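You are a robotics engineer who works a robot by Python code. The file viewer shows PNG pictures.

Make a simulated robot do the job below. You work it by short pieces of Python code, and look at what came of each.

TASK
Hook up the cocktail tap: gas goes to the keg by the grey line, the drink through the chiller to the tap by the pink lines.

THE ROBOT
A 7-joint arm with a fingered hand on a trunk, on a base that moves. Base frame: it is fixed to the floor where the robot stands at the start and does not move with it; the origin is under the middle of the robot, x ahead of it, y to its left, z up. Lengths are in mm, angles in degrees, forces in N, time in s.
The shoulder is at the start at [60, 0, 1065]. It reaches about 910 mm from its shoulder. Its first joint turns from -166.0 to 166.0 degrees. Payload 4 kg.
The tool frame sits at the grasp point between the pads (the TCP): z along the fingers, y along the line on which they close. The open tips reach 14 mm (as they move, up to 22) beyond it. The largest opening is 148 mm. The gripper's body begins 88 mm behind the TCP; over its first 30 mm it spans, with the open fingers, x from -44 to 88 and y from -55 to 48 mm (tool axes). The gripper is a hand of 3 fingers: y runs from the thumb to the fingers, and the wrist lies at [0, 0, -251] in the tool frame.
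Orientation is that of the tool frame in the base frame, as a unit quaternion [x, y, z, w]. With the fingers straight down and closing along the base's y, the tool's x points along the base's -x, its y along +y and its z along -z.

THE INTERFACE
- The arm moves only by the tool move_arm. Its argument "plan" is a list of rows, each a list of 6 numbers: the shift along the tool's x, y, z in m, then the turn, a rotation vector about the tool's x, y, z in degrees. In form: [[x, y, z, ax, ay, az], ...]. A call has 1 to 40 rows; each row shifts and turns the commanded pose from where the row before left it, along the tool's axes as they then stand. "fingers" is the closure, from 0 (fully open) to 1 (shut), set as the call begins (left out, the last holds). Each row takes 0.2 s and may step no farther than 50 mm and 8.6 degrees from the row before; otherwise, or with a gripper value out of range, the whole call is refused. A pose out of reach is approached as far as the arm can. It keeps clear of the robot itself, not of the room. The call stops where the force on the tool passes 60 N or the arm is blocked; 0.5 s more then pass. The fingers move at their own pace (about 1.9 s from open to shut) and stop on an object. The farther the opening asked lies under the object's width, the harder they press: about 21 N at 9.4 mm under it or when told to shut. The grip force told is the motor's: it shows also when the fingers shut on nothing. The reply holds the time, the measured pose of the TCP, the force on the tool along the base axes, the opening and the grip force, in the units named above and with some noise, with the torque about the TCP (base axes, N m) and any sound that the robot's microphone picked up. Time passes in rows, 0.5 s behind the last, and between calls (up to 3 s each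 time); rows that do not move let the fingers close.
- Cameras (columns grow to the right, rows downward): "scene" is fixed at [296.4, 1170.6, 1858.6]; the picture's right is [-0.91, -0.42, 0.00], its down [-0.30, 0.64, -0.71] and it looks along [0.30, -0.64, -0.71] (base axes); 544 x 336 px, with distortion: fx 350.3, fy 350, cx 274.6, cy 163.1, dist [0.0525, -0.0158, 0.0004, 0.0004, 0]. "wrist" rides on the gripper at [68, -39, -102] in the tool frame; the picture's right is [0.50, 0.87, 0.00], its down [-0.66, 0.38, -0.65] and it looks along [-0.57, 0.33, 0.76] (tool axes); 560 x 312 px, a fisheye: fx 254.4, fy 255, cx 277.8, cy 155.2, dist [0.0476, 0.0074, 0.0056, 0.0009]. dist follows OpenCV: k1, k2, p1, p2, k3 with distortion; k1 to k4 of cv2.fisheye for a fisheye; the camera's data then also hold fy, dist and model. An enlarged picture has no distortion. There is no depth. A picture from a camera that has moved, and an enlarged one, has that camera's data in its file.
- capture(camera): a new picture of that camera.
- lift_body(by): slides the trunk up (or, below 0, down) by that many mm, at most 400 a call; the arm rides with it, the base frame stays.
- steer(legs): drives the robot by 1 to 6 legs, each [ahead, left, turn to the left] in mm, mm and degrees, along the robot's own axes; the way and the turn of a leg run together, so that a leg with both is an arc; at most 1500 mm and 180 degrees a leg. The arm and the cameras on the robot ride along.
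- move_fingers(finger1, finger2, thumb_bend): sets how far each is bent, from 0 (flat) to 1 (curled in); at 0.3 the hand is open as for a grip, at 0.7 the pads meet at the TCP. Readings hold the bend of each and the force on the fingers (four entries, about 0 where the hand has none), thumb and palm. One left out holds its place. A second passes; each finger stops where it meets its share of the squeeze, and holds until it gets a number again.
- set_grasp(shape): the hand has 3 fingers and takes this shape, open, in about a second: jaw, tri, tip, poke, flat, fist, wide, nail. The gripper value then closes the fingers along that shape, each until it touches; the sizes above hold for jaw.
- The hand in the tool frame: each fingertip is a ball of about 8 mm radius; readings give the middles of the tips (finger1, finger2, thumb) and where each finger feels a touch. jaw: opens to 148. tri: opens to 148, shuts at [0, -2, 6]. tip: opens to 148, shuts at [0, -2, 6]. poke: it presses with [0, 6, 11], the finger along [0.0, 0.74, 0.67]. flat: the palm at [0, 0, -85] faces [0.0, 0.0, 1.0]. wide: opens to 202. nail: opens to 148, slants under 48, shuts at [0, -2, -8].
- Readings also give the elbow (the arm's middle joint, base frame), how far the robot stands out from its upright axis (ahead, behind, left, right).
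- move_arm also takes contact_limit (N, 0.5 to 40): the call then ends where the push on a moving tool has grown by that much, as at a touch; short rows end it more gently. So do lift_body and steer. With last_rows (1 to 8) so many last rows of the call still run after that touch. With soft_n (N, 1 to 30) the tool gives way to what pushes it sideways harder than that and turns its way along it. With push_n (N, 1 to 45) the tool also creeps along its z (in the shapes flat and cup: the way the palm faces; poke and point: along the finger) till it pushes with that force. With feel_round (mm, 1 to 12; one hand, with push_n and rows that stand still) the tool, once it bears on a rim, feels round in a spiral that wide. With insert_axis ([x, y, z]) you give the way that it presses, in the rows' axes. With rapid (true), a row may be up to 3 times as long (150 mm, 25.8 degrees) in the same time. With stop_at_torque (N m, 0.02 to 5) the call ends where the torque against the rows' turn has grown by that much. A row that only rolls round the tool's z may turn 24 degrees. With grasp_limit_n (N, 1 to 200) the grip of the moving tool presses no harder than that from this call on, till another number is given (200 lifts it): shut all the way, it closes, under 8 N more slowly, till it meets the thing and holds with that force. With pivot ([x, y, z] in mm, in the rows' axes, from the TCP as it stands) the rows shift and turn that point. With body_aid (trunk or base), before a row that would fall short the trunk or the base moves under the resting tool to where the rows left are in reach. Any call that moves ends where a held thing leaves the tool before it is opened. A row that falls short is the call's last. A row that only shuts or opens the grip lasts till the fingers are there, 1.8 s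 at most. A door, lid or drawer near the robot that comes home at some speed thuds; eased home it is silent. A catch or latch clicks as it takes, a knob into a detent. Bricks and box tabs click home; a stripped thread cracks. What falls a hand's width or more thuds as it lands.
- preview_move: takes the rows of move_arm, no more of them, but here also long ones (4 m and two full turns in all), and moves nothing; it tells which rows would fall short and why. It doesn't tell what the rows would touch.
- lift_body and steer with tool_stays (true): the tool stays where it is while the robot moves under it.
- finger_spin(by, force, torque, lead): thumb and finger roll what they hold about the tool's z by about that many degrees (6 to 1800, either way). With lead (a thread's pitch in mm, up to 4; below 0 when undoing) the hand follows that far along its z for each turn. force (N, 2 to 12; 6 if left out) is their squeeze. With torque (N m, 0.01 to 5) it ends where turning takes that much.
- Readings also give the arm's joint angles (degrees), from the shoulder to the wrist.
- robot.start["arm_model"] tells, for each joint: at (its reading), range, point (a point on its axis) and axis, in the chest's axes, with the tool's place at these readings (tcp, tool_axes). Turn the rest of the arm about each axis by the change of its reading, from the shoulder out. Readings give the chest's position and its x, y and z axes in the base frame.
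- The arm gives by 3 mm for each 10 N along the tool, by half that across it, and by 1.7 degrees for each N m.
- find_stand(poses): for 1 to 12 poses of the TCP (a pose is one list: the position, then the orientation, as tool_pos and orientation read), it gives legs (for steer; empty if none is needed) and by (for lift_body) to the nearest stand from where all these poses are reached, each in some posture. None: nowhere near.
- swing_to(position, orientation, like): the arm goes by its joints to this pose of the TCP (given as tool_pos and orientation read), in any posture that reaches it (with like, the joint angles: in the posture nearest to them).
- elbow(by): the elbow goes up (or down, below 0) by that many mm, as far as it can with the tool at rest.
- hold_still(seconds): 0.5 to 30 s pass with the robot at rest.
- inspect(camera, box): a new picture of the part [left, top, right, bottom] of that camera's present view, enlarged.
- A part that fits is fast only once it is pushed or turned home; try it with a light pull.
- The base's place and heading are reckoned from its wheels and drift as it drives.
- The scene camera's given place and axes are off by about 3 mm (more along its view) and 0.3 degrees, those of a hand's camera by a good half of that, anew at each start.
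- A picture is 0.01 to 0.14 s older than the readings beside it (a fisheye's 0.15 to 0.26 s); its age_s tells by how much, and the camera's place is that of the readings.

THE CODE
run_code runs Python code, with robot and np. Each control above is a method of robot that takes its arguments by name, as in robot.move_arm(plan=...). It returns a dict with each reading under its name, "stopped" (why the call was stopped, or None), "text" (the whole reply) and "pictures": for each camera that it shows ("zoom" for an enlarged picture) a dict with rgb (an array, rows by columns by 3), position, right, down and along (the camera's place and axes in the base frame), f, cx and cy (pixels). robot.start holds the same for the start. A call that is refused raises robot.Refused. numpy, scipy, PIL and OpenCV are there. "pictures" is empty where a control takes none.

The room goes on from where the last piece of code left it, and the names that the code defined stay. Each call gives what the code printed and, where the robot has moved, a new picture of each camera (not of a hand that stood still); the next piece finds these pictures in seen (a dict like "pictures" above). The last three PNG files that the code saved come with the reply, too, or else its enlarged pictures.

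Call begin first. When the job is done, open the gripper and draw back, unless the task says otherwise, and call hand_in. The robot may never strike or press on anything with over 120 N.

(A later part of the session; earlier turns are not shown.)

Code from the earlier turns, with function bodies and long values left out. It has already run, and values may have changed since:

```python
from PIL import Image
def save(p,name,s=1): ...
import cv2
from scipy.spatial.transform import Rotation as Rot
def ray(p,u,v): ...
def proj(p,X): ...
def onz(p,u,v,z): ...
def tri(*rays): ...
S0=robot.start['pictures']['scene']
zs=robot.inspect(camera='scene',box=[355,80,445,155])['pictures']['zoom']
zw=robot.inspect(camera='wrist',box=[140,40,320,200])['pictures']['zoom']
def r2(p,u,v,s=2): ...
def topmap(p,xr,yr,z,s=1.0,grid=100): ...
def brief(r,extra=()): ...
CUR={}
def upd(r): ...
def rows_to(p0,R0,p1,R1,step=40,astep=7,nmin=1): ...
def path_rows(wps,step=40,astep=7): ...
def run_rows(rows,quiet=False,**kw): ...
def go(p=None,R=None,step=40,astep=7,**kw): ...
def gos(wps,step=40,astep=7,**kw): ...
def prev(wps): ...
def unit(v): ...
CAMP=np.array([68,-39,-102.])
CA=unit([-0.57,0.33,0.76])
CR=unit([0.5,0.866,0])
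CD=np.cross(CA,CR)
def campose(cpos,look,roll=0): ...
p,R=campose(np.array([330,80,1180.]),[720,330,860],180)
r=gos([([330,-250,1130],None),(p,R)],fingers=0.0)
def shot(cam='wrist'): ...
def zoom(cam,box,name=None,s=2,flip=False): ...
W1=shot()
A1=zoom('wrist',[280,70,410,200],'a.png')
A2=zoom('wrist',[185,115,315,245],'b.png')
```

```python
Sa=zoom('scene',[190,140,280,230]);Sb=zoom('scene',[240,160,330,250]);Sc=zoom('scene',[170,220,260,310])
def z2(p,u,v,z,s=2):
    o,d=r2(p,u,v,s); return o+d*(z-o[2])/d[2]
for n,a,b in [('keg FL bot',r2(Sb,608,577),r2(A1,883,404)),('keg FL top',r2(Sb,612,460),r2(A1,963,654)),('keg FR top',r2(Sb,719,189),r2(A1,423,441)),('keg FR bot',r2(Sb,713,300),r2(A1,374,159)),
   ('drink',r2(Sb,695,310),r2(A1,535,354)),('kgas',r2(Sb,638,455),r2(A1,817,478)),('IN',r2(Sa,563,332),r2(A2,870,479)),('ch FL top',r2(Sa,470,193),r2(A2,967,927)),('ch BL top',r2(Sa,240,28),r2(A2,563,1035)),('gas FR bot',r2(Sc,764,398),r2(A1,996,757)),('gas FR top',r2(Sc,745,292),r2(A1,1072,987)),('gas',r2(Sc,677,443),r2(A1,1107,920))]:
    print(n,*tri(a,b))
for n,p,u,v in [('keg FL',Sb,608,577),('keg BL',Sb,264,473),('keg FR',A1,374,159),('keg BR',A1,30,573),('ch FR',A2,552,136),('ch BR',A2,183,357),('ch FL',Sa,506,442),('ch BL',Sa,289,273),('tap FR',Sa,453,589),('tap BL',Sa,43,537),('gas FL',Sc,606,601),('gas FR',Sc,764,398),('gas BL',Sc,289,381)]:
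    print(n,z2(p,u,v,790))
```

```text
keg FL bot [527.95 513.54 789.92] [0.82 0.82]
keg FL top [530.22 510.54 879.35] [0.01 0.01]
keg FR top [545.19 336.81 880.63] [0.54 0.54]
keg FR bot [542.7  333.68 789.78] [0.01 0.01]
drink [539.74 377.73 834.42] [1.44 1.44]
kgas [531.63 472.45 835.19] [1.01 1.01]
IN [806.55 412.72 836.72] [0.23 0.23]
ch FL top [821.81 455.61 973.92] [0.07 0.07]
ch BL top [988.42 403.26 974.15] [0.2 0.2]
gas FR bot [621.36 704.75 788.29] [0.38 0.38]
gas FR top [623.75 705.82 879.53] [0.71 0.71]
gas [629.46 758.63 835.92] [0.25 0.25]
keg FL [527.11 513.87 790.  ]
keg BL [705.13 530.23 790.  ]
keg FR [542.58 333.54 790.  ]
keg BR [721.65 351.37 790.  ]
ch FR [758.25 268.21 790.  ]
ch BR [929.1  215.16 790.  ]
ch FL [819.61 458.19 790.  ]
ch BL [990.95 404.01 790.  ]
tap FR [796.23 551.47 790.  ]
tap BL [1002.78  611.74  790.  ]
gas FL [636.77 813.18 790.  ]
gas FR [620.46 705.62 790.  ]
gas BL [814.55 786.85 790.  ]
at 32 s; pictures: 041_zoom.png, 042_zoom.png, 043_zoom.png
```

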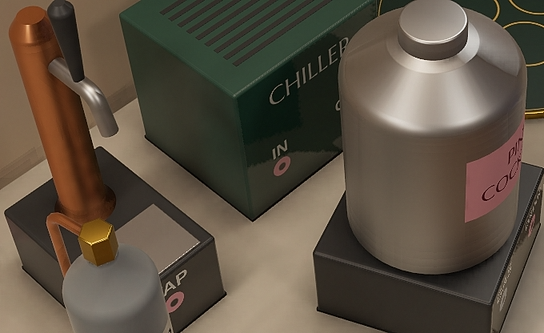

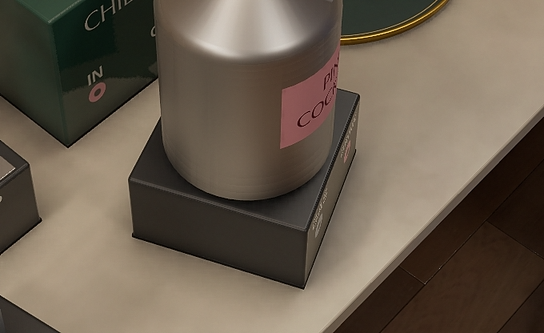

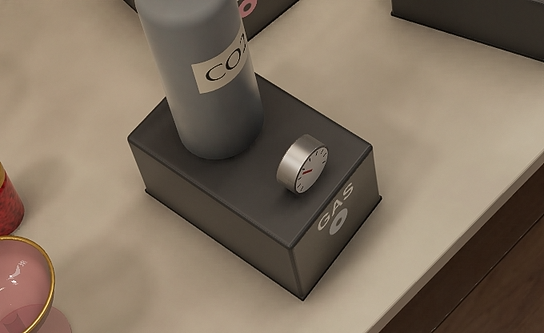

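```python
for b in [0.0,0.15,0.3,0.5,0.6,0.7,0.8,0.9,1.0]:
    r=robot.move_fingers(finger1=0.3,finger2=0.3,thumb_bend=b); r=robot.hold_still(seconds=0.5)
    print(b,r['bend'],r['fingertips'])
r=robot.move_fingers(finger1=0.64,finger2=0.64);r=upd(robot.hold_still(seconds=0.5)); print(r['text'])
Wp=shot(); save(Wp,'a.png',2)
zoom('scene',[340,55,420,135],'b.png')
```

```text
0.0 [0.3, 0.3, 0.0] [[70.6, 41.4, 5.4], [-70.7, 40.7, 6.7], [0.3, -110.0, -13.9]]
0.15 [0.3, 0.3, 0.14] [[70.6, 41.4, 5.4], [-70.7, 40.7, 6.7], [0.7, -99.2, -4.3]]
0.3 [0.3, 0.3, 0.29] [[70.6, 41.4, 5.4], [-70.7, 40.7, 6.7], [-0.2, -82.0, 6.2]]
0.5 [0.3, 0.3, 0.36] [[70.6, 41.4, 5.4], [-70.7, 40.7, 6.7], [0.2, -55.7, 8.6]]
0.6 [0.3, 0.3, 0.6] [[70.6, 41.4, 5.4], [-70.7, 40.7, 6.7], [-0.2, -26.2, 4.6]]
0.7 [0.3, 0.3, 0.7] [[70.6, 41.4, 5.4], [-70.7, 40.7, 6.7], [0.2, -7.8, 5.7]]
0.8 [0.3, 0.3, 0.8] [[70.6, 41.4, 5.4], [-70.7, 40.7, 6.7], [-0.4, 9.3, -5.7]]
0.9 [0.3, 0.3, 0.94] [[70.6, 41.4, 5.4], [-70.7, 40.7, 6.7], [-0.5, 21.4, -26.3]]
1.0 [0.3, 0.3, 1.0] [[70.6, 41.4, 5.4], [-70.7, 40.7, 6.7], [0.0, 26.1, -44.5]]
clock: 47.7
tool_pos: [415.8, 135.3, 1100.5]
orientation: [-0.024, 0.992, 0.066, 0.107]
force: [-0.3, 0.1, 0.1]
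mean force: [0.24, 0.26, 0.37]
ft_torque: [0.03, -0.01, 0.01]
opening: 40.8
gripper_force: 0.1
shape: fingers
bend: [0.62, 0.62, 1.0]
finger forces: [0.0, 0.0, 0.1, 0.0, 0.1, 0.1]
fingertips: [[18.8, 10.8, 9.0], [-18.7, 11.1, 8.4], [0.0, 28.1, -41.6]]
joint angles: [-43.9, -6.8, -23.2, 113.1, 0.6, 59.0, -72.6]
elbow: [64.3, -15.7, 1401.7]
trunk travel left (down, up): [-500.0, 90.0]
robot x, y, heading: [-1.9, -4.0, 0.1]
stands out: [464.0, 285.0, 310.0, 261.0]
chest position: [0.3, 0.2, 1064.6]
chest axes: [[1.0, 0.0, 0.0], [0.0, 1.0, -0.0001], [0.0, 0.0001, 1.0]]
at 48 s; pictures: scene, wrist, a.png, b.png
```

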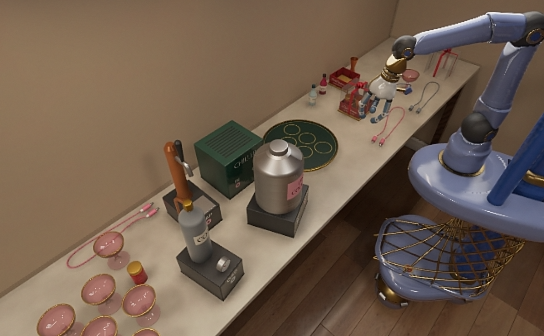

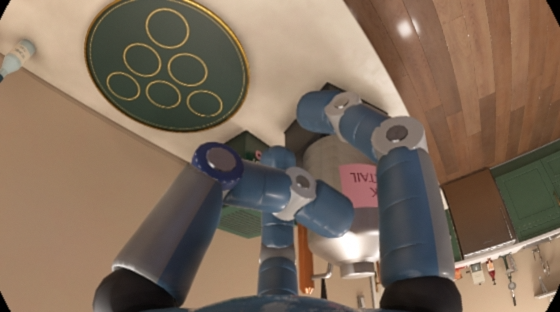

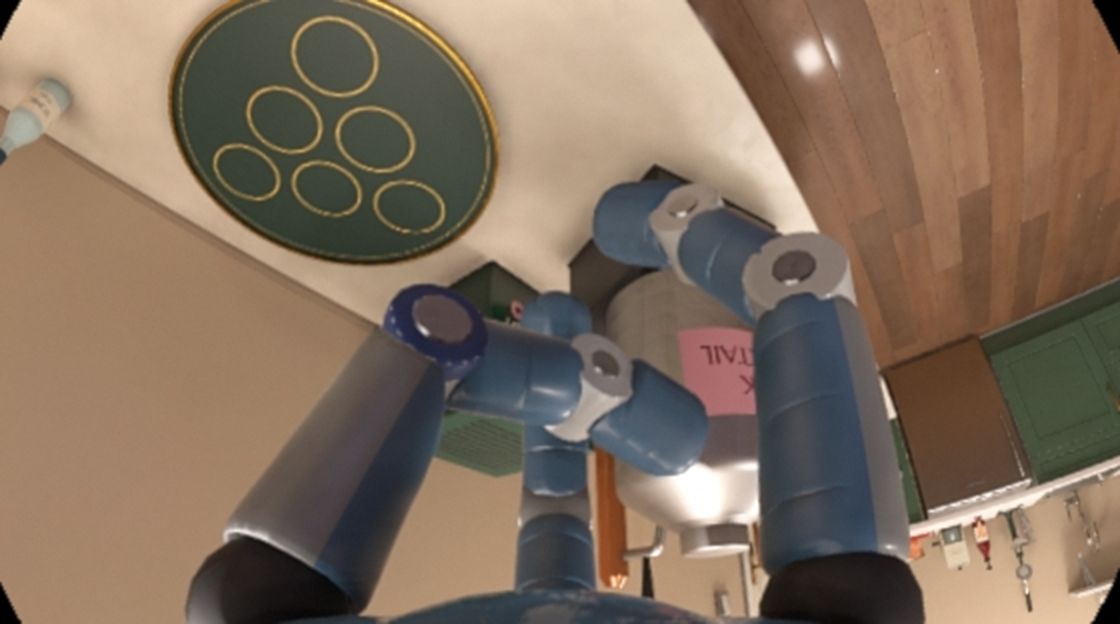

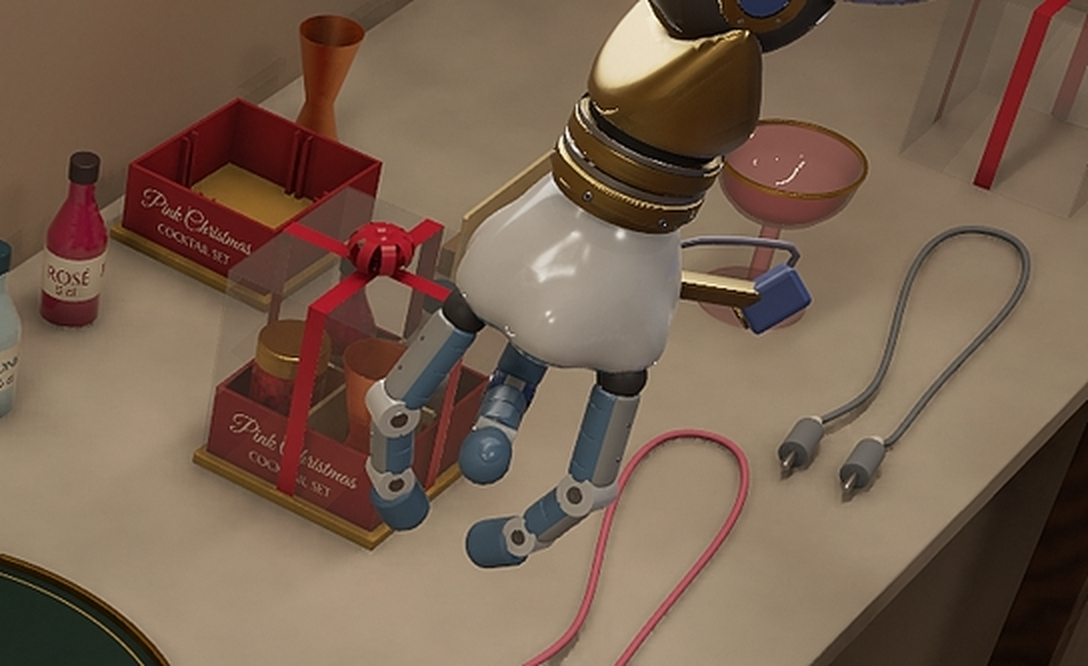

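```python
def intool(p,pos=None,R=None):
    pos=CUR['p'] if pos is None else pos; R=CUR['R'] if R is None else R
    q=dict(p); Ri=R.inv()
    q['position']=Ri.apply(np.array(p['position'])-pos)
    for k in('right','down','along'): q[k]=Ri.apply(p[k])
    return q
Wt=intool(Wp); print({k:v for k,v in Wt.items() if k!='rgb'})
def onplane(o,d,n,c): n=np.array(n,float); return o+d*(c-o@n)/(d@n)
e1=np.array([.866,.5,0]);n1=np.array([.5,-.866,0]); et=np.array([0,-1,0.]);nt=np.array([1,0,0.])
for n,u,v,e,nn,off in [('f1 PIP',795,266,e1,n1,10),('f1 DIP',684,206,e1,n1,9),('f1 tip',625,222,e1,n1,0),('f1 base',845,600,e1,n1,0),('th PIP',440,318,et,nt,10),('th DIP',603,362,et,nt,9),('th tip',670,435,et,nt,0),('th base',260,600,et,nt,0)]:
    X=onplane(*r2(Wt,u,v),nn,off); print(n,'r',round(X@e,1),'z',round(X[2],1))
# plug size
for nm,pts in [('g1',[(382,331),(339,302),(246,243),(214,220)]),('g1 width',[(353,280),(325,324)]),('pinw',[(352,303),(344,316)])]:
    P=[z2(zw,u,v,799.5) for u,v in pts]; print(nm,[round(np.linalg.norm(a-b),1) for a,b in zip(P,P[1:])])
```

```text
{'position': array([  67.25,  -38.96, -104.17]), 'right': array([ 0.5 ,  0.87, -0.  ]), 'down': array([-0.66,  0.38, -0.65]), 'along': array([-0.57,  0.33,  0.76]), 'f': 254.4, 'cx': 277.8, 'cy': 155.2, 'fy': 255.0, 'dist': array([0.05, 0.01, 0.01, 0.  ]), 'model': 'fisheye', 'age_s': 0.189}
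f1 PIP r 49.7 z -42.3
f1 DIP r 36.5 z -10.7
f1 tip r 20.6 z 8.6
f1 base r 39.4 z -89.4
th PIP r 27.9 z -42.3
th DIP r -5.4 z -35.6
th tip r -29.1 z -39.6
th base r 40.4 z -89.6
g1 [np.float64(14.4), np.float64(29.5), np.float64(10.1)]
g1 width [np.float64(18.3)]
pinw [np.float64(5.4)]
at 48 s; pictures: none, as the robot has not moved
```

```python
Sr=zoom('scene',[330,110,544,336],'a.png')
Sp=zoom('scene',[60,185,180,280],'b.png')
for uv in [(155,205),(158,211)]: print(onz(S0,*uv,799))
```

```text
[1059.88  605.49  799.  ]
[1031.57  623.67  799.  ]
at 48 s; pictures: a.png, b.png
```

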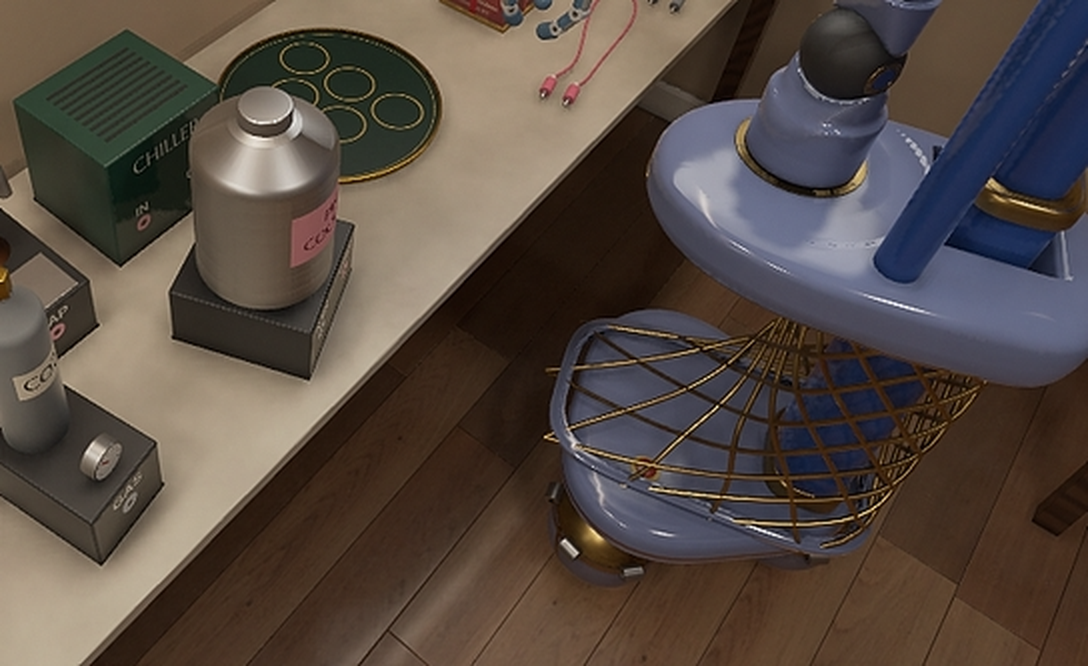

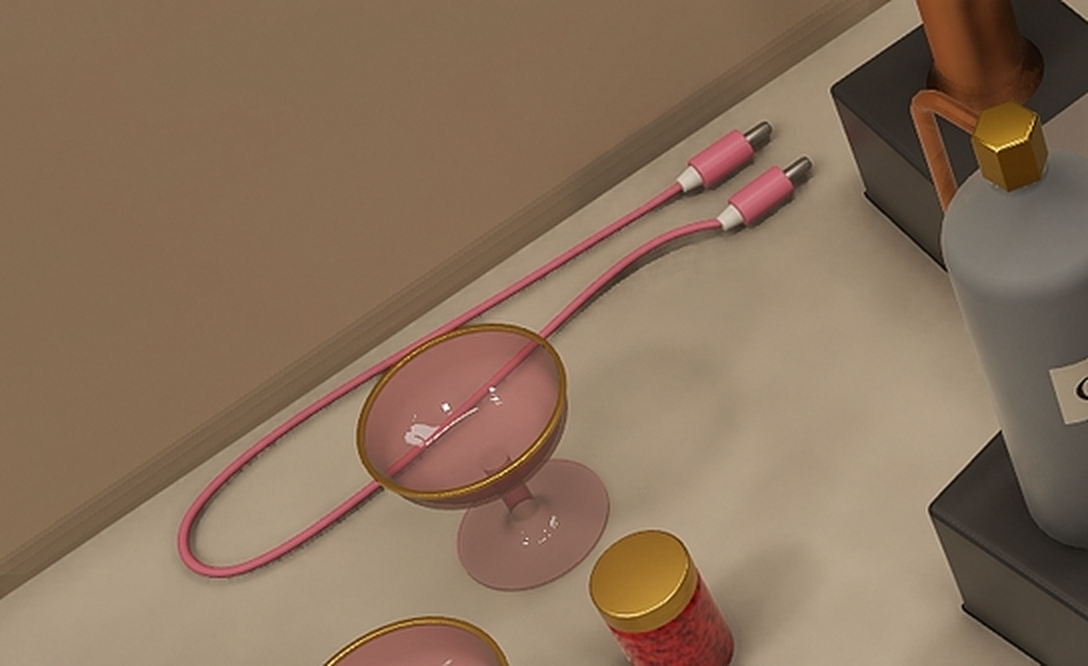

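```python
def zat(p,u,v,xy,s=2):
    o,d=r2(p,u,v,s); t=(np.array(xy)-o[:2])@d[:2]/(d[:2]@d[:2]); return o+t*d
print('keg cap',zat(Sa,866,38,(624,432)), 'shoulder', zat(Sa,866,130,(624,432)))
tb=z2(Sa,170,400,880);print('tower base',tb,'top',zat(Sa,64,32,tb[:2]))
for n,u,v in [('tap BL top',9,425),('tap BR top',197,294),('tap FR top',429,474)]: print(n,z2(Sa,u,v,880))
print('tap port',z2(Sa,347,604,835))
cb=z2(Sc,438,250,880);print('co2 base',cb,'top',zat(Sa,195,460,cb[:2]))
print('gauge',z2(Sc,612,333,905))
print('spout', tri(r2(Sa,218,265),ray(W1,560-460/2,312-96/2)))
print('handle', tri(r2(Sa,157,160),ray(W1,560-474/2,312-62/2)))
print('tower top', tri(r2(Sa,64,32),ray(W1,560-506/2,312-36/2)))
print('keg top', tri(r2(Sa,866,38),ray(W1,560-404/2,312-74/2)))
def plen(p,pts,z=792.5): 
    P=np.array([z2(p,u,v,z) for u,v in pts]); return np.linalg.norm(np.diff(P,axis=0),axis=1).sum()
print('P1',plen(zs,[(343,494),(385,468),(408,438),(425,385),(436,330),(458,280),(490,247),(530,240),(570,255),(583,290),(570,330),(535,378),(480,440),(440,500),(415,517)]))
print('G',plen(zs,[(665,226),(700,210),(725,183),(740,135),(755,82),(785,38),(825,23),(868,32),(884,60),(868,105),(825,155),(775,208),(737,250)]))
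print('P2',plen(Sp,[(682,186),(600,234),(480,308),(380,368),(270,438),(205,495),(183,540),(195,566),(225,573),(280,555),(380,488),(480,400),(545,335),(610,275),(670,236),(722,224)]))
for n,u,v in [('P2a tip',768,128),('P2a rear',682,186),('P2b tip',808,163),('P2b rear',722,224)]: print(n,z2(Sp,u,v,799))
print('glass foot',z2(Sp,533,525,792),z2(Sp,608,510,792),'jar',z2(Sp,695,665,790))
print('wall',z2(Sp,0,600,790),z2(Sp,880,12,790))
```

```text
keg cap [ 625.57  432.7  1129.56] shoulder [ 625.18  432.53 1075.91]
tower base [938.21 564.66 880.  ] top [ 938.81  565.3  1122.45]
tap BL top [999.92 610.73 880.  ]
tap BR top [966.86 500.6  880.  ]
tap FR top [799.07 550.7  880.  ]
tap port [816.65 606.44 835.  ]
co2 base [749.38 743.46 880.  ] top [ 747.28  741.25 1134.07]
gauge [653.99 756.59 905.  ]
spout (array([ 855.64,  596.21, 1050.51]), array([3.83, 3.83]))
handle (array([ 881.68,  588.91, 1095.7 ]), array([3.41, 3.41]))
tower top (array([ 933.92,  569.85, 1129.7 ]), array([1.28, 1.28]))
keg top (array([ 625.59,  431.5 , 1127.06]), array([1.21, 1.21]))
P1 579.289150918772
G 579.7494257847609
P2 599.239105623483
P2a tip [1072.66  600.66  799.  ]
P2a rear [1089.03  651.59  799.  ]
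P2b tip [1037.8   610.83  799.  ]
P2b rear [1053.4   662.47  799.  ]
glass foot [1024.73  838.65  792.  ] [997.63 817.22 792.  ] jar [908.35 862.1  790.  ]
wall [1225.29  973.57  790.  ] [1075.27  500.81  790.  ]
at 48 s; pictures: none, as the robot has not moved
```

```python
UP=np.array([0,0,1.])
def hd(deg): return np.array([np.cos(np.radians(deg)),np.sin(np.radians(deg)),0])
def sd_box(P,c,ang,h,z0,z1):
    a=hd(ang);b=np.cross(UP,a);d=P-np.array([c[0],c[1],(z0+z1)/2])
    q=np.abs(np.c_[d@a,d@b,d[:,2]])-np.array([h[0],h[1],(z1-z0)/2])
    return np.linalg.norm(np.maximum(q,0),axis=1)+np.minimum(q.max(1),0)
def sd_cyl(P,c,r,z0,z1):
    q=np.c_[np.hypot(P[:,0]-c[0],P[:,1]-c[1])-r,np.abs(P[:,2]-(z0+z1)/2)-(z1-z0)/2]
    return np.linalg.norm(np.maximum(q,0),axis=1)+np.minimum(q.max(1),0)
NN=hd(-17.8);UU=np.cross(UP,NN)
def nu(n,u,z): return NN*n+UU*u+UP*z
def tonu(p): p=np.array(p,float); return np.array([p@NN,p@UU,p[2]])
ENV={'table':('b',nu(581,300,0),-17.8,(293,1400),750,790),'wall':('b',nu(973,300,0),-17.8,(100,2000),0,2500),
 'kegbase':('b',(624,432),5.3,(89,89),790,880),'keg':('c',(625,432),80,880,1078),'kegtop':('c',(625,432),55,1078,1100),'kegcap':('c',(625,432),28,1078,1130),
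 'chiller':('b',(874.5,336.4),-17.7,(89,99),790,975),'tapbase':('b',(899.5,581),-17,(89,59),790,880),
 'tower':('c',(937,567),24,880,1130),'spout':('b',(885,585),-17,(42,11),1045,1100),'handle':('c',(882,586),14,1090,1190),
 'gasbase':('b',(717.5,746),-8.5,(89,54),790,880),'co2':('c',(749,742),40,880,1100),'co2top':('c',(749,742),16,1100,1140),'co2pipe':('c',(798,735),8,880,1130),'gauge':('c',(654,756),23,880,927),
 'tray':('c',(700,50),175,790,803),'glass1':('c',(1025,839),48,790,910),'jar':('c',(908,862),23,790,865),'glass2':('c',(950,958),48,790,910),'glass3':('c',(822,940),48,790,910),
 'gift':('b',(545,-300),-17.8,(70,70),790,960),'glassR':('c',(342,-590),48,790,910),'cards':('b',(470,-570),-17.8,(55,55),790,850),'giftlid':('b',(230,-860),-17.8,(75,75),790,940)}
def sdf(P,skip=()):
    out={}
    for k,e in ENV.items():
        if k in skip: continue
        out[k]=sd_box(P,*e[1:]) if e[0]=='b' else sd_cyl(P,*e[1:])
    return out
FD={'f1':np.array([.866,.5,0]),'f2':np.array([-.866,.5,0]),'th':np.array([0,-1.,0])}
MODES={0:(('th','f1'),'f2'),1:(('f1','f2'),'th'),2:(('th','f2'),'f1')}
def chain(pts,n=4):
    o=[]
    for a,b in zip(pts,pts[1:]):
        for t in np.linspace(0,1,n,endpoint=False): o.append(np.array(a)*(1-t)+np.array(b)*t)
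    return o+[np.array(pts[-1],float)]
def handsph(mode,rt=20):
    S=[];N=[]
    for k,e in FD.items():
        pts=[(40,-90,12),(28,-42,12),(-5,-36,10),(-29,-40,9)] if k==MODES[mode][1] else [(40,-90,12),(50+(rt-20)*.45,-42,12),(36.5+(rt-20)*.8,-11,10),(rt,8,8.5)]
        for r_,z_,s_ in chain(pts): S.append([*(e*r_+[0,0,z_]),s_]);N.append(k)
    for z_,rr in [(-103,36),(-120,34),(-140,26)]:
        for a in range(0,360,30): S.append([rr*np.cos(np.radians(a)),rr*np.sin(np.radians(a)),z_,16]);N.append('palm')
    for z_,rr in [(-165,38),(-190,40),(-220,45),(-251,50)]: S.append([0,0,z_,rr]);N.append('wrist')
    for c in [(72,-41,-110,19),(55,-32,-118,12),(62,-36,-135,8)]: S.append(list(c));N.append('cam')
    return np.array(S,float),N
def fwd(mode): return -FD[MODES[mode][1]]
def pinch_t(mode): return fwd(mode)*9.8+np.array([0,0,8.])
def handR(mode,heading,th,roll=0,pitch=0):
    f=fwd(mode);z=np.array([0,0,1.]);t=np.radians(th)
    at=f*np.cos(t)+z*np.sin(t); ut=f*np.sin(t)-z*np.cos(t)
    a=hd(heading); l=np.cross(UP,a)
    u=UP*np.cos(np.radians(roll))+l*np.sin(np.radians(roll))   # roll>0: the hand leans to the left
    R=Rot.from_matrix(np.c_[a,np.cross(u,a),u]@np.c_[at,np.cross(ut,at),ut].T)
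    return Rot.from_rotvec(-l*np.radians(pitch))*R    # pitch>0: pin up
def tcp_for(pinch,R,mode): return np.array(pinch,float)-R.apply(pinch_t(mode))
def clear(p,R,mode,rt=20,skip=(),off=np.zeros(3)):
    S,N=handsph(mode,rt);P=R.apply(S[:,:3])+p+off
    best=(1e9,None,None)
    for k,d in sdf(P,skip).items():
        d=d-S[:,3];i=d.argmin()
        if d[i]<best[0]:best=(round(float(d[i]),1),k,N[i])
    return best
PORT={'drink':(np.array([539.5,377.7,835]),5.3),'kgas':(np.array([531.2,472.5,835]),5.3),'gas':(np.array([629,759,835.]),-8.5),'in':(np.array([805.8,412.5,835]),-17.7),'out':(np.array([773.5,314,835]),-17.7),'tap':(np.array([814.5,607.5,835]),-17)}
for nm,(pp,h) in PORT.items():
    print(nm)
    for mode in (0,1,2):
        res=[]
        for th in range(15,61,5):
            bb=[]
            for roll in range(-70,71,10):
                R=handR(mode,h,th,roll)
                c=min([clear(tcp_for(pp-hd(h)*d,R,mode),R,mode,rt) for d,rt in ((17,20),(17,26),(37,20))],key=lambda c:c[0])
                bb.append((c[0],roll,c[1],c[2]))
            ok=[b[1] for b in bb if b[0]>3]
            res.append(f"{th}:{max(bb)[0]}{ok if len(ok)<8 else [ok[0],'..',ok[-1]]}")
        print('  mode',mode,' '.join(res))
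```

```text
drink
  mode 0 15:1.6[] 20:3.5[-70, '..', 60] 25:5.4[-70, '..', 60] 30:5.9[-70, '..', 60] 35:6.0[-70, '..', 70] 40:6.2[-70, '..', 70] 45:6.4[-70, '..', 70] 50:6.6[-70, '..', 70] 55:6.8[-70, '..', 70] 60:7.1[-70, '..', 70]
  mode 1 15:1.6[] 20:3.5[-70, '..', 70] 25:5.4[-70, '..', 70] 30:5.9[-70, '..', 70] 35:6.0[-70, '..', 70] 40:6.2[-70, '..', 70] 45:6.4[-70, '..', 70] 50:6.6[-70, '..', 70] 55:6.8[-70, '..', 70] 60:7.1[-70, '..', 70]
  mode 2 15:1.6[] 20:3.5[-60, '..', 70] 25:5.4[-60, '..', 70] 30:5.9[-50, '..', 70] 35:6.0[-50, '..', 70] 40:6.2[-50, '..', 70] 45:6.4[-40, '..', 70] 50:6.6[-40, '..', 70] 55:6.8[-30, '..', 70] 60:7.1[-20, '..', 70]
kgas
  mode 0 15:1.1[] 20:3.0[] 25:4.9[-60, '..', 70] 30:5.4[-60, '..', 70] 35:5.5[-70, '..', 70] 40:5.7[-70, '..', 70] 45:5.9[-70, '..', 70] 50:6.1[-70, '..', 70] 55:6.3[-70, '..', 70] 60:6.6[-70, '..', 70]
  mode 1 15:1.1[] 20:3.0[] 25:4.9[-70, '..', 70] 30:5.4[-70, '..', 70] 35:5.5[-70, '..', 70] 40:5.7[-70, '..', 70] 45:5.9[-70, '..', 70] 50:6.1[-70, '..', 70] 55:6.3[-70, '..', 70] 60:6.6[-70, '..', 70]
  mode 2 15:1.1[] 20:3.0[] 25:4.9[-60, '..', 70] 30:5.4[-50, '..', 70] 35:5.5[-50, '..', 70] 40:5.7[-50, '..', 70] 45:5.9[-70, '..', 70] 50:6.1[-70, '..', 70] 55:6.3[-70, '..', 70] 60:6.6[-70, '..', 70]
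gas
  mode 0 15:1.9[] 20:3.8[-70, '..', 70] 25:5.6[-70, '..', 70] 30:6.2[-70, '..', 70] 35:6.3[-70, '..', 70] 40:6.5[-70, '..', 70] 45:6.7[-70, '..', 70] 50:6.9[-70, '..', 70] 55:7.1[-70, '..', 70] 60:7.3[-70, '..', 70]
  mode 1 15:1.9[] 20:3.8[-70, '..', 70] 25:5.6[-70, '..', 70] 30:6.2[-70, '..', 70] 35:6.3[-70, '..', 70] 40:6.5[-70, '..', 70] 45:6.7[-70, '..', 70] 50:6.9[-70, '..', 70] 55:7.1[-70, '..', 70] 60:7.3[-70, '..', 70]
  mode 2 15:1.9[] 20:3.8[-60, '..', 70] 25:5.6[-60, '..', 70] 30:6.2[-70, '..', 70] 35:6.3[-70, '..', 70] 40:6.5[-70, '..', 70] 45:6.7[-70, '..', 70] 50:6.9[-70, '..', 70] 55:7.1[-70, '..', 70] 60:7.3[-70, '..', 70]
in
  mode 0 15:1.0[] 20:-5.3[] 25:-11.7[] 30:-17.9[] 35:-23.6[] 40:-29.6[] 45:-35.3[] 50:-40.2[] 55:-44.6[] 60:-52.7[]
  mode 1 15:1.0[] 20:-5.3[] 25:-11.7[] 30:-17.9[] 35:-23.6[] 40:-29.6[] 45:-35.3[] 50:-40.2[] 55:-44.6[] 60:-52.7[]
  mode 2 15:-8.2[] 20:-7.2[] 25:-11.4[] 30:-20.5[] 35:-29.2[] 40:-37.1[] 45:-43.6[] 50:-43.5[] 55:-44.6[] 60:-52.7[]
out
  mode 0 15:1.8[] 20:3.7[-70, -60, -50, -40] 25:5.6[-70, -60, -50, -40, -30] 30:6.1[-70, -60, -50, -40, -30] 35:6.3[-70, -60, -50, -40] 40:4.1[-70, -60] 45:-0.9[] 50:-5.9[] 55:-13.3[] 60:-22.1[]
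  mode 1 15:1.8[] 20:3.7[-70, -60, -50] 25:5.6[-70, -60] 30:6.1[-70, -60] 35:6.3[-70] 40:1.2[] 45:-9.2[] 50:-19.7[] 55:-30.3[] 60:-34.1[]
  mode 2 15:1.8[] 20:3.7[-60, -50, -40, -30, -20] 25:5.6[-60, -50, -40, -30] 30:6.1[-50, -40, -30] 35:6.1[-50, -40] 40:1.9[] 45:-5.9[] 50:-14.1[] 55:-22.3[] 60:-28.8[]
tap
  mode 0 15:1.5[] 20:3.3[-20, -10, 0] 25:5.2[-20, -10, 0] 30:5.8[-20, -10, 0] 35:5.9[-20, -10, 0] 40:6.1[-30, -20, -10, 0] 45:6.3[-40, -30, -20, -10, 0] 50:6.5[-50, -40, -30, -20, -10] 55:6.7[-50, -40, -30, -20, -10] 60:6.9[-50, -40, -30, -20, -10]
  mode 1 15:1.5[] 20:3.3[-20] 25:5.2[-20] 30:5.8[-20] 35:5.9[-20] 40:6.1[-30, -20] 45:6.3[-40, -30, -20] 50:6.5[-50, -40, -30] 55:6.7[-50, -40] 60:6.9[-70, -60, -50]
  mode 2 15:1.5[] 20:3.3[-20, -10, 0] 25:5.2[-20, -10, 0] 30:5.8[-20, -10, 0] 35:5.9[-20, -10, 0] 40:6.1[-30, -20, -10, 0] 45:6.3[-40, -30, -20, -10, 0] 50:6.5[-40, -30, -20, -10] 55:6.7[-30, -20, -10] 60:6.9[-20, -10]
at 48 s; pictures: none, as the robot has not moved
```

```python
pp,h=PORT['in']
for mode in (0,1,2):
  for th in (10,15,20,25):
    s=[]
    for roll in range(30,81,10):
        R=handR(mode,h,th,roll)
        c1=clear(tcp_for(pp-hd(h)*17,R,mode),R,mode,20);c2=clear(tcp_for(pp-hd(h)*33,R,mode),R,mode,20,skip=['chiller'])
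        s.append(f"{roll}: {c1[0]:.0f} {c1[1][:5]}/{c1[2]} {c2[0]:.0f} {c2[1][:5]}/{c2[2]}")
    print(mode,th,' | '.join(s))
```

```text
0 10 30: -3 chill/f2 12 kegba/f2 | 40: -3 chill/f2 13 kegba/f2 | 50: -3 chill/f2 3 tapba/palm | 60: -12 tapba/palm -12 tapba/palm | 70: -27 tapba/palm -20 tapba/palm | 80: -35 tapba/palm -47 gasba/wrist
0 15 30: -0 chill/cam 5 kegba/f2 | 40: 2 chill/f2 6 kegba/f2 | 50: 2 chill/f2 5 tapba/palm | 60: -10 tapba/palm -6 tapba/palm | 70: -23 tapba/palm -14 tapba/cam | 80: -43 gasba/wrist -46 gasba/wrist
0 20 30: 1 chill/cam -2 kegba/f2 | 40: 5 chill/th -2 kegba/f2 | 50: 4 tapba/palm -3 kegba/f2 | 60: -7 tapba/palm -2 tapba/palm | 70: -16 tapba/cam -16 tapba/cam | 80: -39 gasba/wrist -42 gasba/wrist
0 25 30: 2 chill/cam -9 keg/palm | 40: 2 kegba/f2 -10 kegba/f2 | 50: 3 kegba/palm -12 kegba/f2 | 60: -3 tapba/palm -10 kegba/palm | 70: -16 tapba/cam -16 tapba/cam | 80: -33 gasba/wrist -36 gasba/wrist
1 10 30: -3 chill/th 12 kegba/th | 40: -3 chill/th 13 kegba/th | 50: -3 chill/th 3 tapba/palm | 60: -12 tapba/palm -12 tapba/palm | 70: -27 tapba/palm -20 tapba/palm | 80: -35 tapba/palm -47 gasba/wrist
1 15 30: 2 chill/th 5 kegba/th | 40: 2 chill/th 6 kegba/th | 50: 2 chill/th 5 tapba/palm | 60: -10 tapba/palm -6 tapba/palm | 70: -23 tapba/palm -14 tapba/palm | 80: -43 gasba/wrist -46 gasba/wrist
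1 20 30: 5 chill/f1 -2 kegba/th | 40: 5 chill/f2 -2 kegba/th | 50: 4 tapba/palm -3 kegba/th | 60: -7 tapba/palm -2 tapba/palm | 70: -12 tapba/palm -15 co2/wrist | 80: -39 gasba/wrist -42 gasba/wrist
1 25 30: 2 kegba/th -9 keg/palm | 40: 2 kegba/th -10 kegba/th | 50: 3 kegba/palm -12 kegba/th | 60: -3 tapba/palm -10 kegba/palm | 70: -12 table/cam -12 table/cam | 80: -33 gasba/wrist -36 gasba/wrist
2 10 30: -5 keg/cam -20 keg/cam | 40: -3 chill/f1 -10 keg/cam | 50: -3 chill/f1 3 tapba/palm | 60: -12 tapba/palm -12 tapba/palm | 70: -27 tapba/palm -20 tapba/palm | 80: -35 tapba/palm -47 gasba/wrist
2 15 30: -14 keg/cam -30 keg/cam | 40: -6 keg/cam -19 keg/cam | 50: 2 chill/f1 -6 keg/cam | 60: -10 tapba/palm -6 tapba/palm | 70: -23 tapba/palm -14 tapba/palm | 80: -43 gasba/wrist -46 gasba/wrist
2 20 30: -24 keg/cam -39 keg/cam | 40: -16 keg/cam -29 keg/cam | 50: -4 keg/cam -15 keg/cam | 60: -7 tapba/palm -2 tapba/palm | 70: -12 tapba/palm -15 co2/wrist | 80: -39 gasba/wrist -42 gasba/wrist
2 25 30: -32 keg/cam -48 keg/cam | 40: -25 keg/cam -38 keg/cam | 50: -14 keg/cam -25 keg/cam | 60: -3 tapba/palm -10 keg/cam | 70: -9 tapba/palm -10 co2/wrist | 80: -33 gasba/wrist -36 gasba/wrist
at 48 s; pictures: none, as the robot has not moved
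```

```python
for b in [0.56,0.58,0.60,0.62,0.64,0.66,0.60]:
    r=robot.move_fingers(finger1=b,finger2=b); r=robot.hold_still(seconds=1.0)
    print(b,r['bend'],r['fingertips'])
robot.move_fingers(finger1=0.3,finger2=0.3)
upd(robot.hold_still(seconds=0.5))
R=handR(1,75,25); p=tcp_for([246,-420,900],R,1)
wp=[([380,-200,1100],None),(p+[0,0,120],R),(p,R)]
prev(wp)
```

```text
0.56 [0.56, 0.56, 1.0] [[28.9, 17.3, 5.6], [-29.5, 16.4, 5.7], [0.2, 28.0, -38.1]]
0.58 [0.57, 0.57, 1.0] [[28.5, 16.3, 5.7], [-28.5, 16.1, 6.2], [-0.2, 27.6, -38.8]]
0.6 [0.6, 0.6, 1.0] [[23.2, 12.7, 6.2], [-22.7, 12.5, 4.3], [0.0, 28.5, -38.1]]
0.62 [0.62, 0.62, 1.0] [[19.6, 11.9, 5.7], [-20.1, 10.9, 4.8], [0.4, 28.3, -37.5]]
0.64 [0.64, 0.64, 1.0] [[16.0, 9.5, 6.0], [-16.4, 9.4, 4.9], [0.1, 27.3, -37.8]]
0.66 [0.66, 0.66, 1.0] [[13.0, 8.3, 6.5], [-13.3, 7.0, 4.6], [0.1, 28.2, -38.0]]
0.6 [0.6, 0.6, 1.0] [[23.0, 13.1, 6.7], [-22.4, 12.8, 4.6], [0.5, 27.9, -40.1]]
every row is in reach
fingertips at the last pose, as now bent (base frame): [[186.0, -377.0, 913.0], [314.0, -413.0, 913.0], [243.0, -425.0, 952.0]]
at 64 s; pictures: scene, wrist
```

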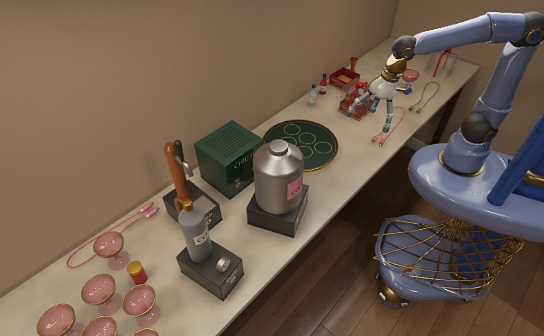

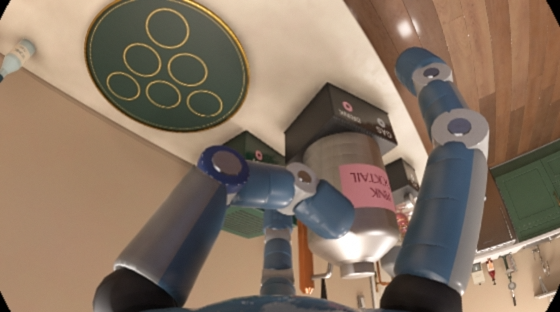

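```python
def pinch_t(mode): return fwd(mode)*9.8+np.array([0,0,5.8])
r=gos(wp)
Wg=shot()
print(proj(Wg,[246,-420,799]))
c=proj(Wg,[260,-420,799])
G1=zoom('wrist',[c[0]-55,c[1]-55,c[0]+55,c[1]+55],'a.png')
```

```text
t 68.7 pos [242.6, -432.1, 903.1] q [0.128, 0.968, 0.215, 0.026] F [-0.7, -0.5, 0.3] T [0.02, -0.01, 0.0] open 71.7 gf 0.1 stop None joint angles:[-76.2, -57.6, -126.1, 77.7, -26.0, 82.2, -126.2]
[241.4   49.11]
at 69 s; pictures: scene, wrist, a.png
```

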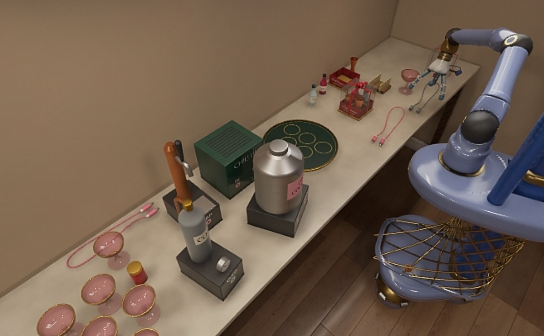

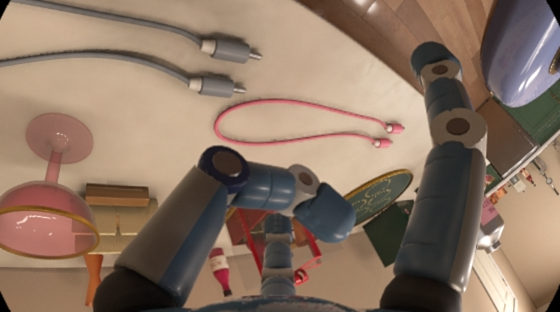

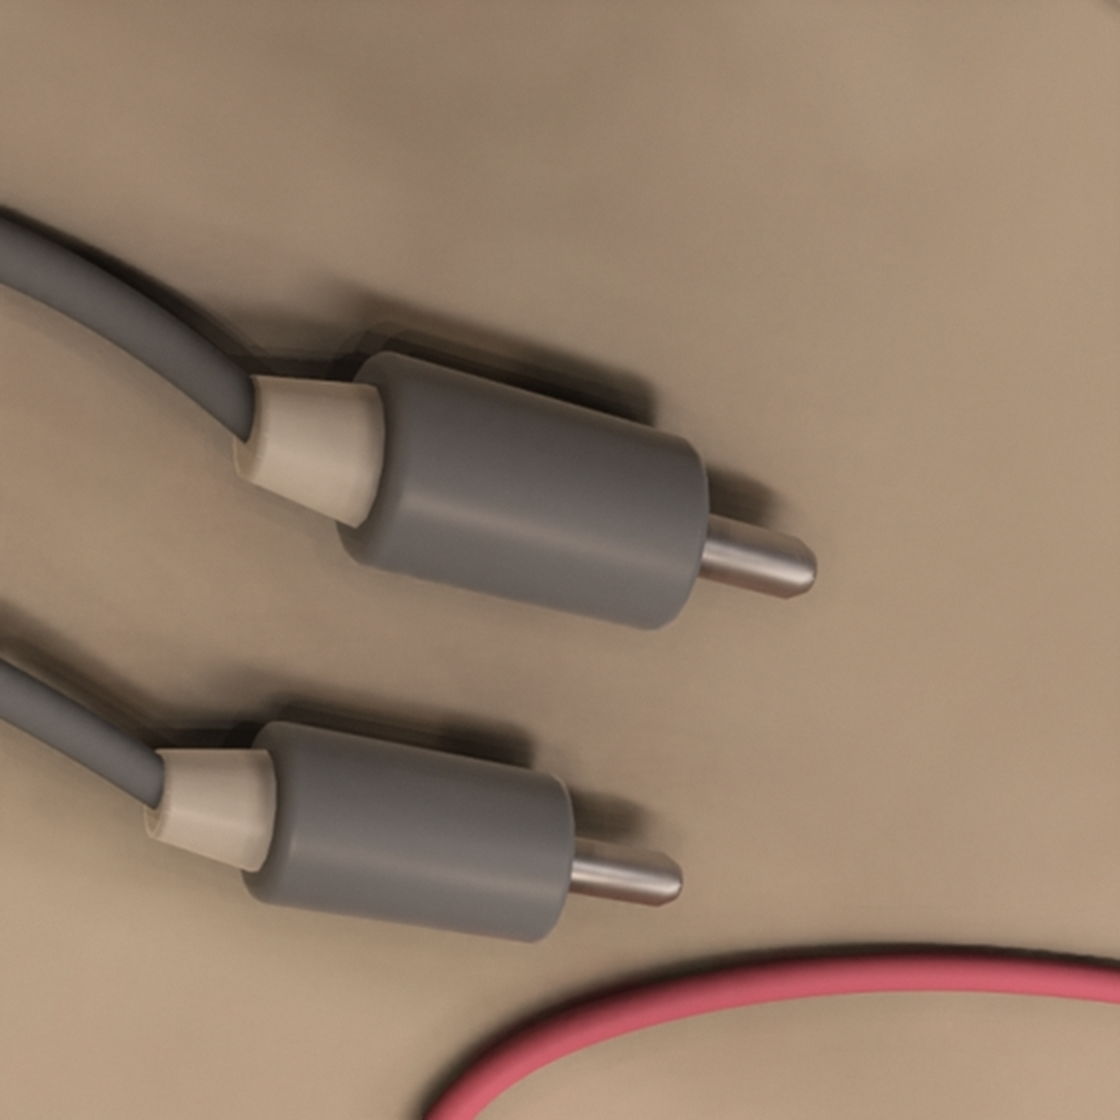

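```python
print(tri(r2(G1,810,570),r2(zw,382,331),r2(zs,691,304)))
for n,a in [('g1',[(372,457),(674,533),(810,570)]),('g2',[(268,812),(545,857),(677,881)])]:
    P=[z2(G1,*uv,799) for uv in a]; d=P[2]-P[0]; print(n,P,np.degrees(np.arctan2(d[1],d[0])),np.linalg.norm(P[1]-P[0]),np.linalg.norm(P[2]-P[1]))
o,d1=r2(G1,390,351);_,d2=r2(G1,355,563);print('dia',np.arccos(d1@d2)*np.linalg.norm(z2(G1,372,457,799)-o))
def plugcurves(front,a):
    a=unit(a);b=unit(np.cross(a,[0.01,0,1]));c=np.cross(a,b);t=np.linspace(0,2*np.pi,40)
    return [front+a*s+rr*(np.outer(np.cos(t),b)+np.outer(np.sin(t),c)) for s,rr in [(0,9),(-29.5,9),(-39.5,4),(13,2.8),(0,2.8)]]
def overlay(p,curves,name,s=2,pts=()):
    im=cv2.resize(np.asarray(p['rgb']).astype(np.uint8),None,fx=s,fy=s,interpolation=cv2.INTER_CUBIC)
    for C in curves:
        uv=np.array([(proj(p,X)+.5)*s-.5 for X in C]); cv2.polylines(im,[np.round(uv*16).astype(np.int32)],False,(0,255,0),1,cv2.LINE_AA,4)
    for X in pts:
        uv=(proj(p,X)+.5)*s-.5; cv2.drawMarker(im,(int(round(uv[0])),int(round(uv[1]))),(255,255,0),cv2.MARKER_CROSS,12,1)
    Image.fromarray(im).save(name)
F1=z2(G1,674,533,799);a1=unit(z2(G1,810,570,799)-z2(G1,372,457,799))
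overlay(G1,plugcurves(F1+a1*0.5,a1),'a.png')
```

```text
(array([ 253.67, -397.5 ,  796.11]), array([1.49, 1.71, 0.97]))
g1 [array([ 245.47, -442.67,  799.  ]), array([ 249.71, -414.77,  799.  ]), array([ 252.14, -400.53,  799.  ])] 81.0092669824144 28.219300066062182 14.44592697746336
g2 [array([ 280.8, -449.3,  799. ]), array([ 285.23, -421.61,  799.  ]), array([ 287.9 , -406.81,  799.  ])] 80.50132536030752 28.043102763087813 15.03541084773095
dia 17.0055045516303
at 69 s; pictures: a.png
```

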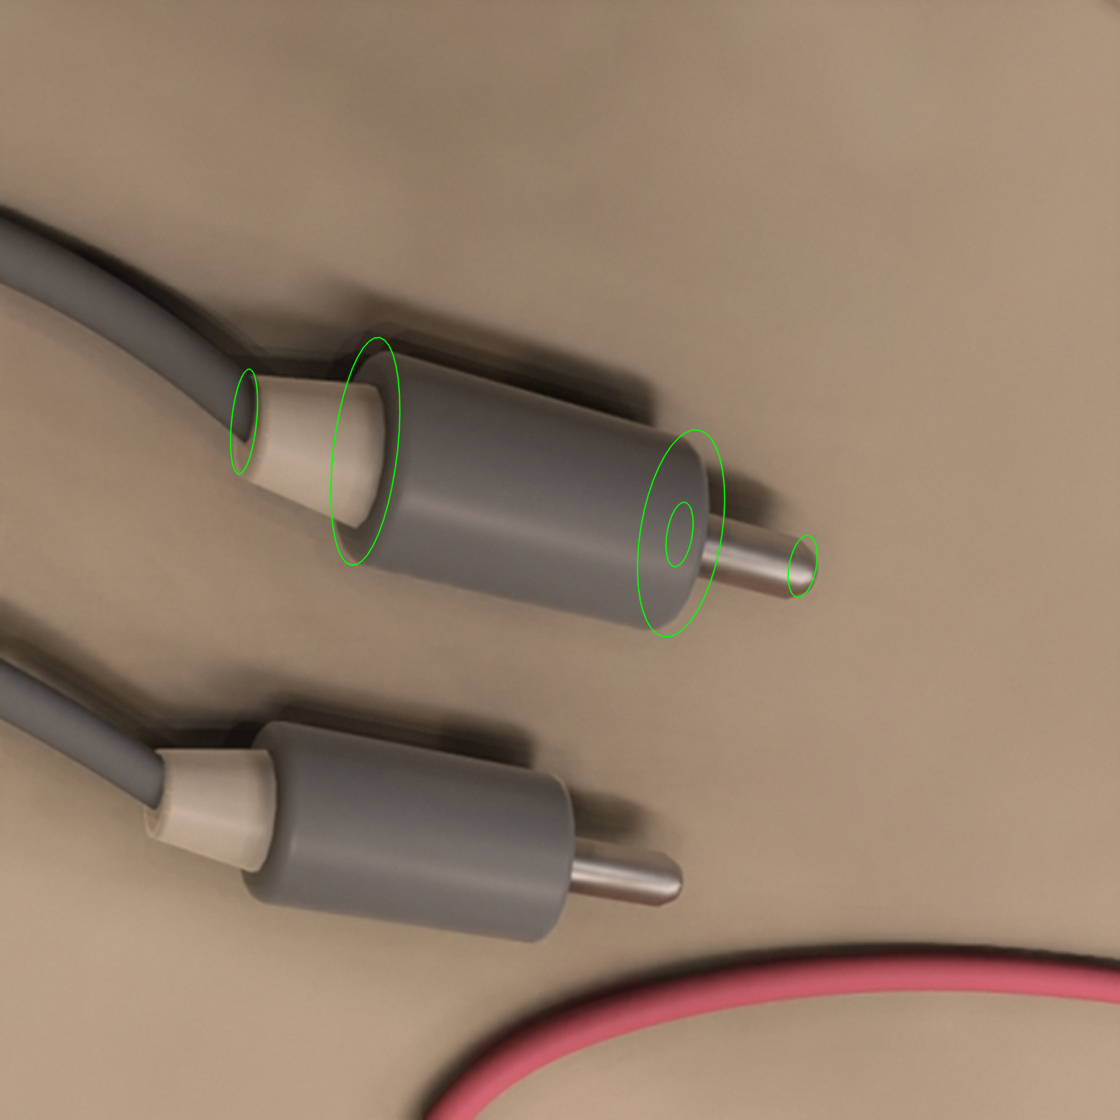

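```python
def look(X,half=50,name='a.png',s=2,wait=0.5):
    upd(robot.hold_still(seconds=wait))
    W=robot.capture(camera='wrist')['pictures']['wrist']; c=proj(W,X)
    c=np.clip(c,[half,half],[560-half,312-half])
    z=zoom('wrist',[c[0]-half,c[1]-half,c[0]+half,c[1]+half],name,s); z['tp']=CUR['p'].copy(); z['tR']=CUR['R']
    return z
for i in range(4):
    rr=upd(robot.hold_still(seconds=0.5)); W=robot.capture(camera='wrist')['pictures']['wrist']; t=intool(W); print(CUR['p'],rr['orientation'],W['position'],t['position'],t['along']*100,t['right']*100)
R=handR(1,81,5,-15); p=tcp_for([262,-440,870],R,1)
r=go(p,R)
G2=look([262,-425,799],55)
```

```text
[ 242.4 -432.2  903.5] [0.127, 0.969, 0.212, 0.027] [ 157.6 -489.   980.1] [  67.44  -37.78 -101.53] [-56.52  32.74  75.72] [49.99 86.61 -0.13]
[ 242.4 -432.2  903.5] [0.127, 0.969, 0.212, 0.027] [ 157.6 -489.   980.1] [  67.44  -37.78 -101.53] [-56.52  32.74  75.72] [49.99 86.61 -0.13]
[ 242.4 -432.2  903.5] [0.127, 0.969, 0.212, 0.027] [ 157.6 -489.   980.1] [  67.44  -37.78 -101.53] [-56.52  32.74  75.71] [49.99 86.61 -0.13]
[ 242.4 -432.2  903.5] [0.127, 0.969, 0.212, 0.027] [ 157.6 -489.   980.1] [  67.44  -37.78 -101.53] [-56.52  32.74  75.72] [49.99 86.61 -0.13]
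t 72.6 pos [260.7, -449.8, 874.8] q [0.087, 0.987, 0.058, -0.125] F [0.2, 0.0, 0.1] T [-0.02, 0.03, -0.01] open 72.1 gf 0.1 stop None joint angles:[-87.5, -58.2, -126.1, 80.3, -49.4, 82.0, -111.7]
at 73 s; pictures: scene, wrist, a.png
```

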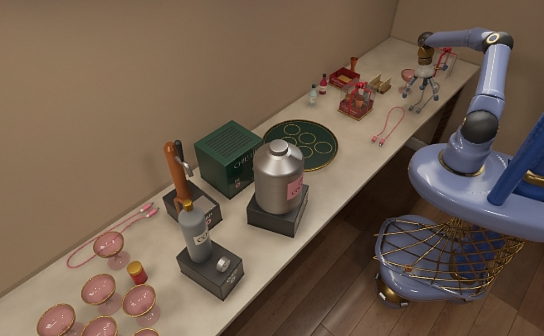

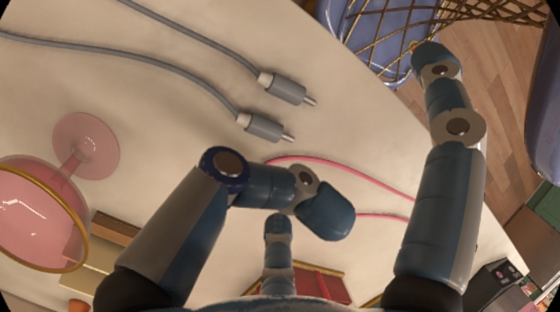

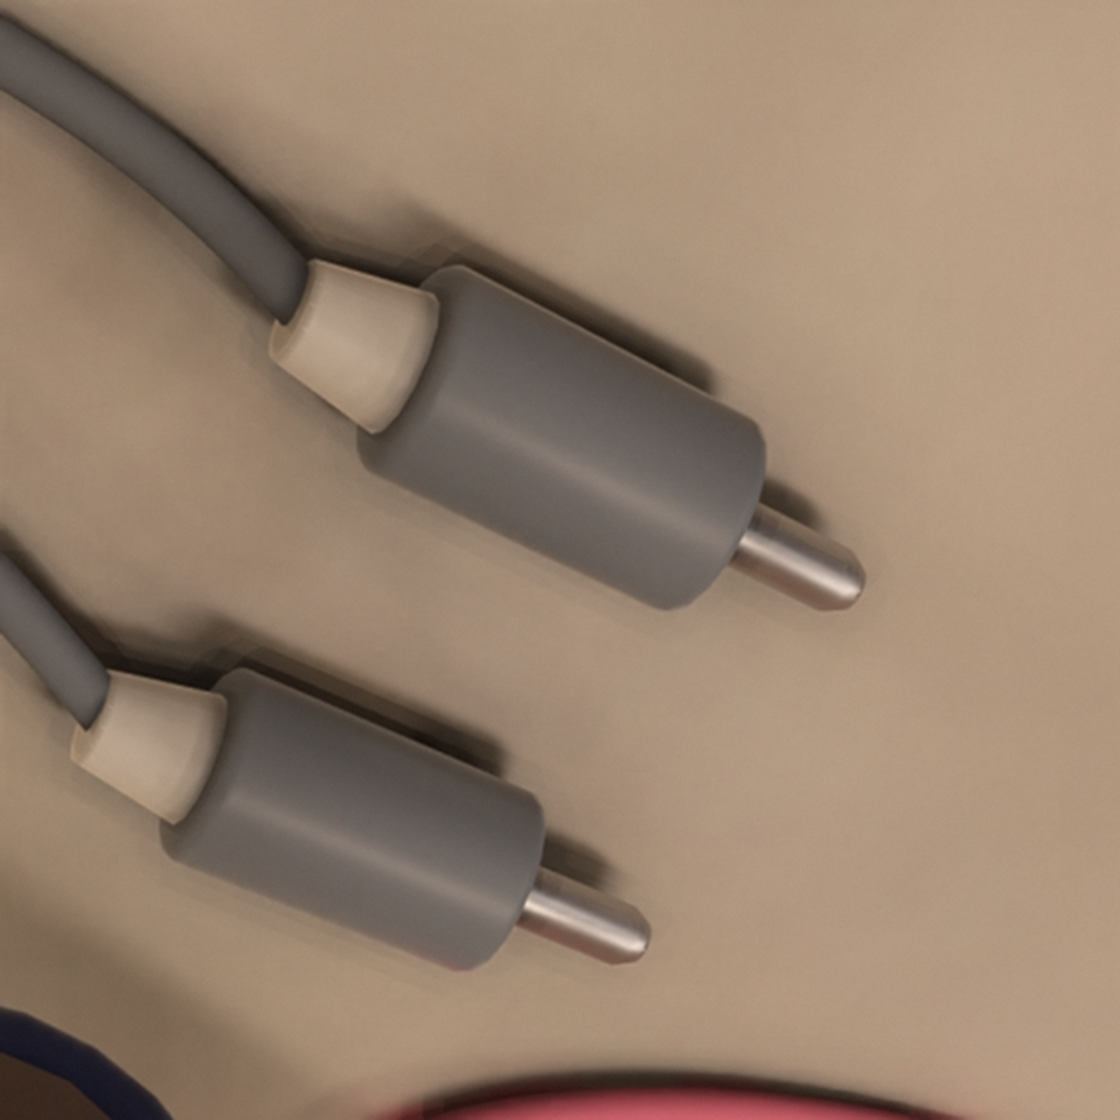

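```python
print(intool(G2)['position'])
for n,a,b,c in [('g1 tip',(810,570),(853,590),(380,330)),('g2 tip',(677,881),(643,941),(326,415)),('g1 rear',(372,457),(410,366),(246,243)),('g1 front',(674,533),(715,514),(339,302)),('g1 cone',(245,424),(293,307),(214,220))]:
    print(n,*tri(r2(G1,*a),r2(G2,*b)),*tri(r2(G1,*a),r2(G2,*b),r2(zw,*c)))
```

```text
[  68.27  -37.14 -102.82]
g1 tip [ 256.55 -396.24  790.61] [0.18 0.18] [ 256.15 -396.97  792.17] [0.41 0.17 0.31]
g2 tip [ 293.62 -403.03  791.13] [0.19 0.19] [ 292.99 -403.73  792.77] [0.5  0.17 0.49]
g1 rear [ 248.44 -441.23  792.87] [0.12 0.12] [ 249.06 -440.87  792.42] [0.36 0.63 0.98]
g1 front [ 253.15 -411.86  792.28] [0.14 0.14] [ 253.86 -411.23  791.22] [0.34 0.48 0.7 ]
g1 cone [ 246.59 -451.94  793.15] [0.05 0.05] [ 247.57 -451.29  791.41] [0.37 0.72 0.99]
at 73 s; pictures: none, as the robot has not moved
```

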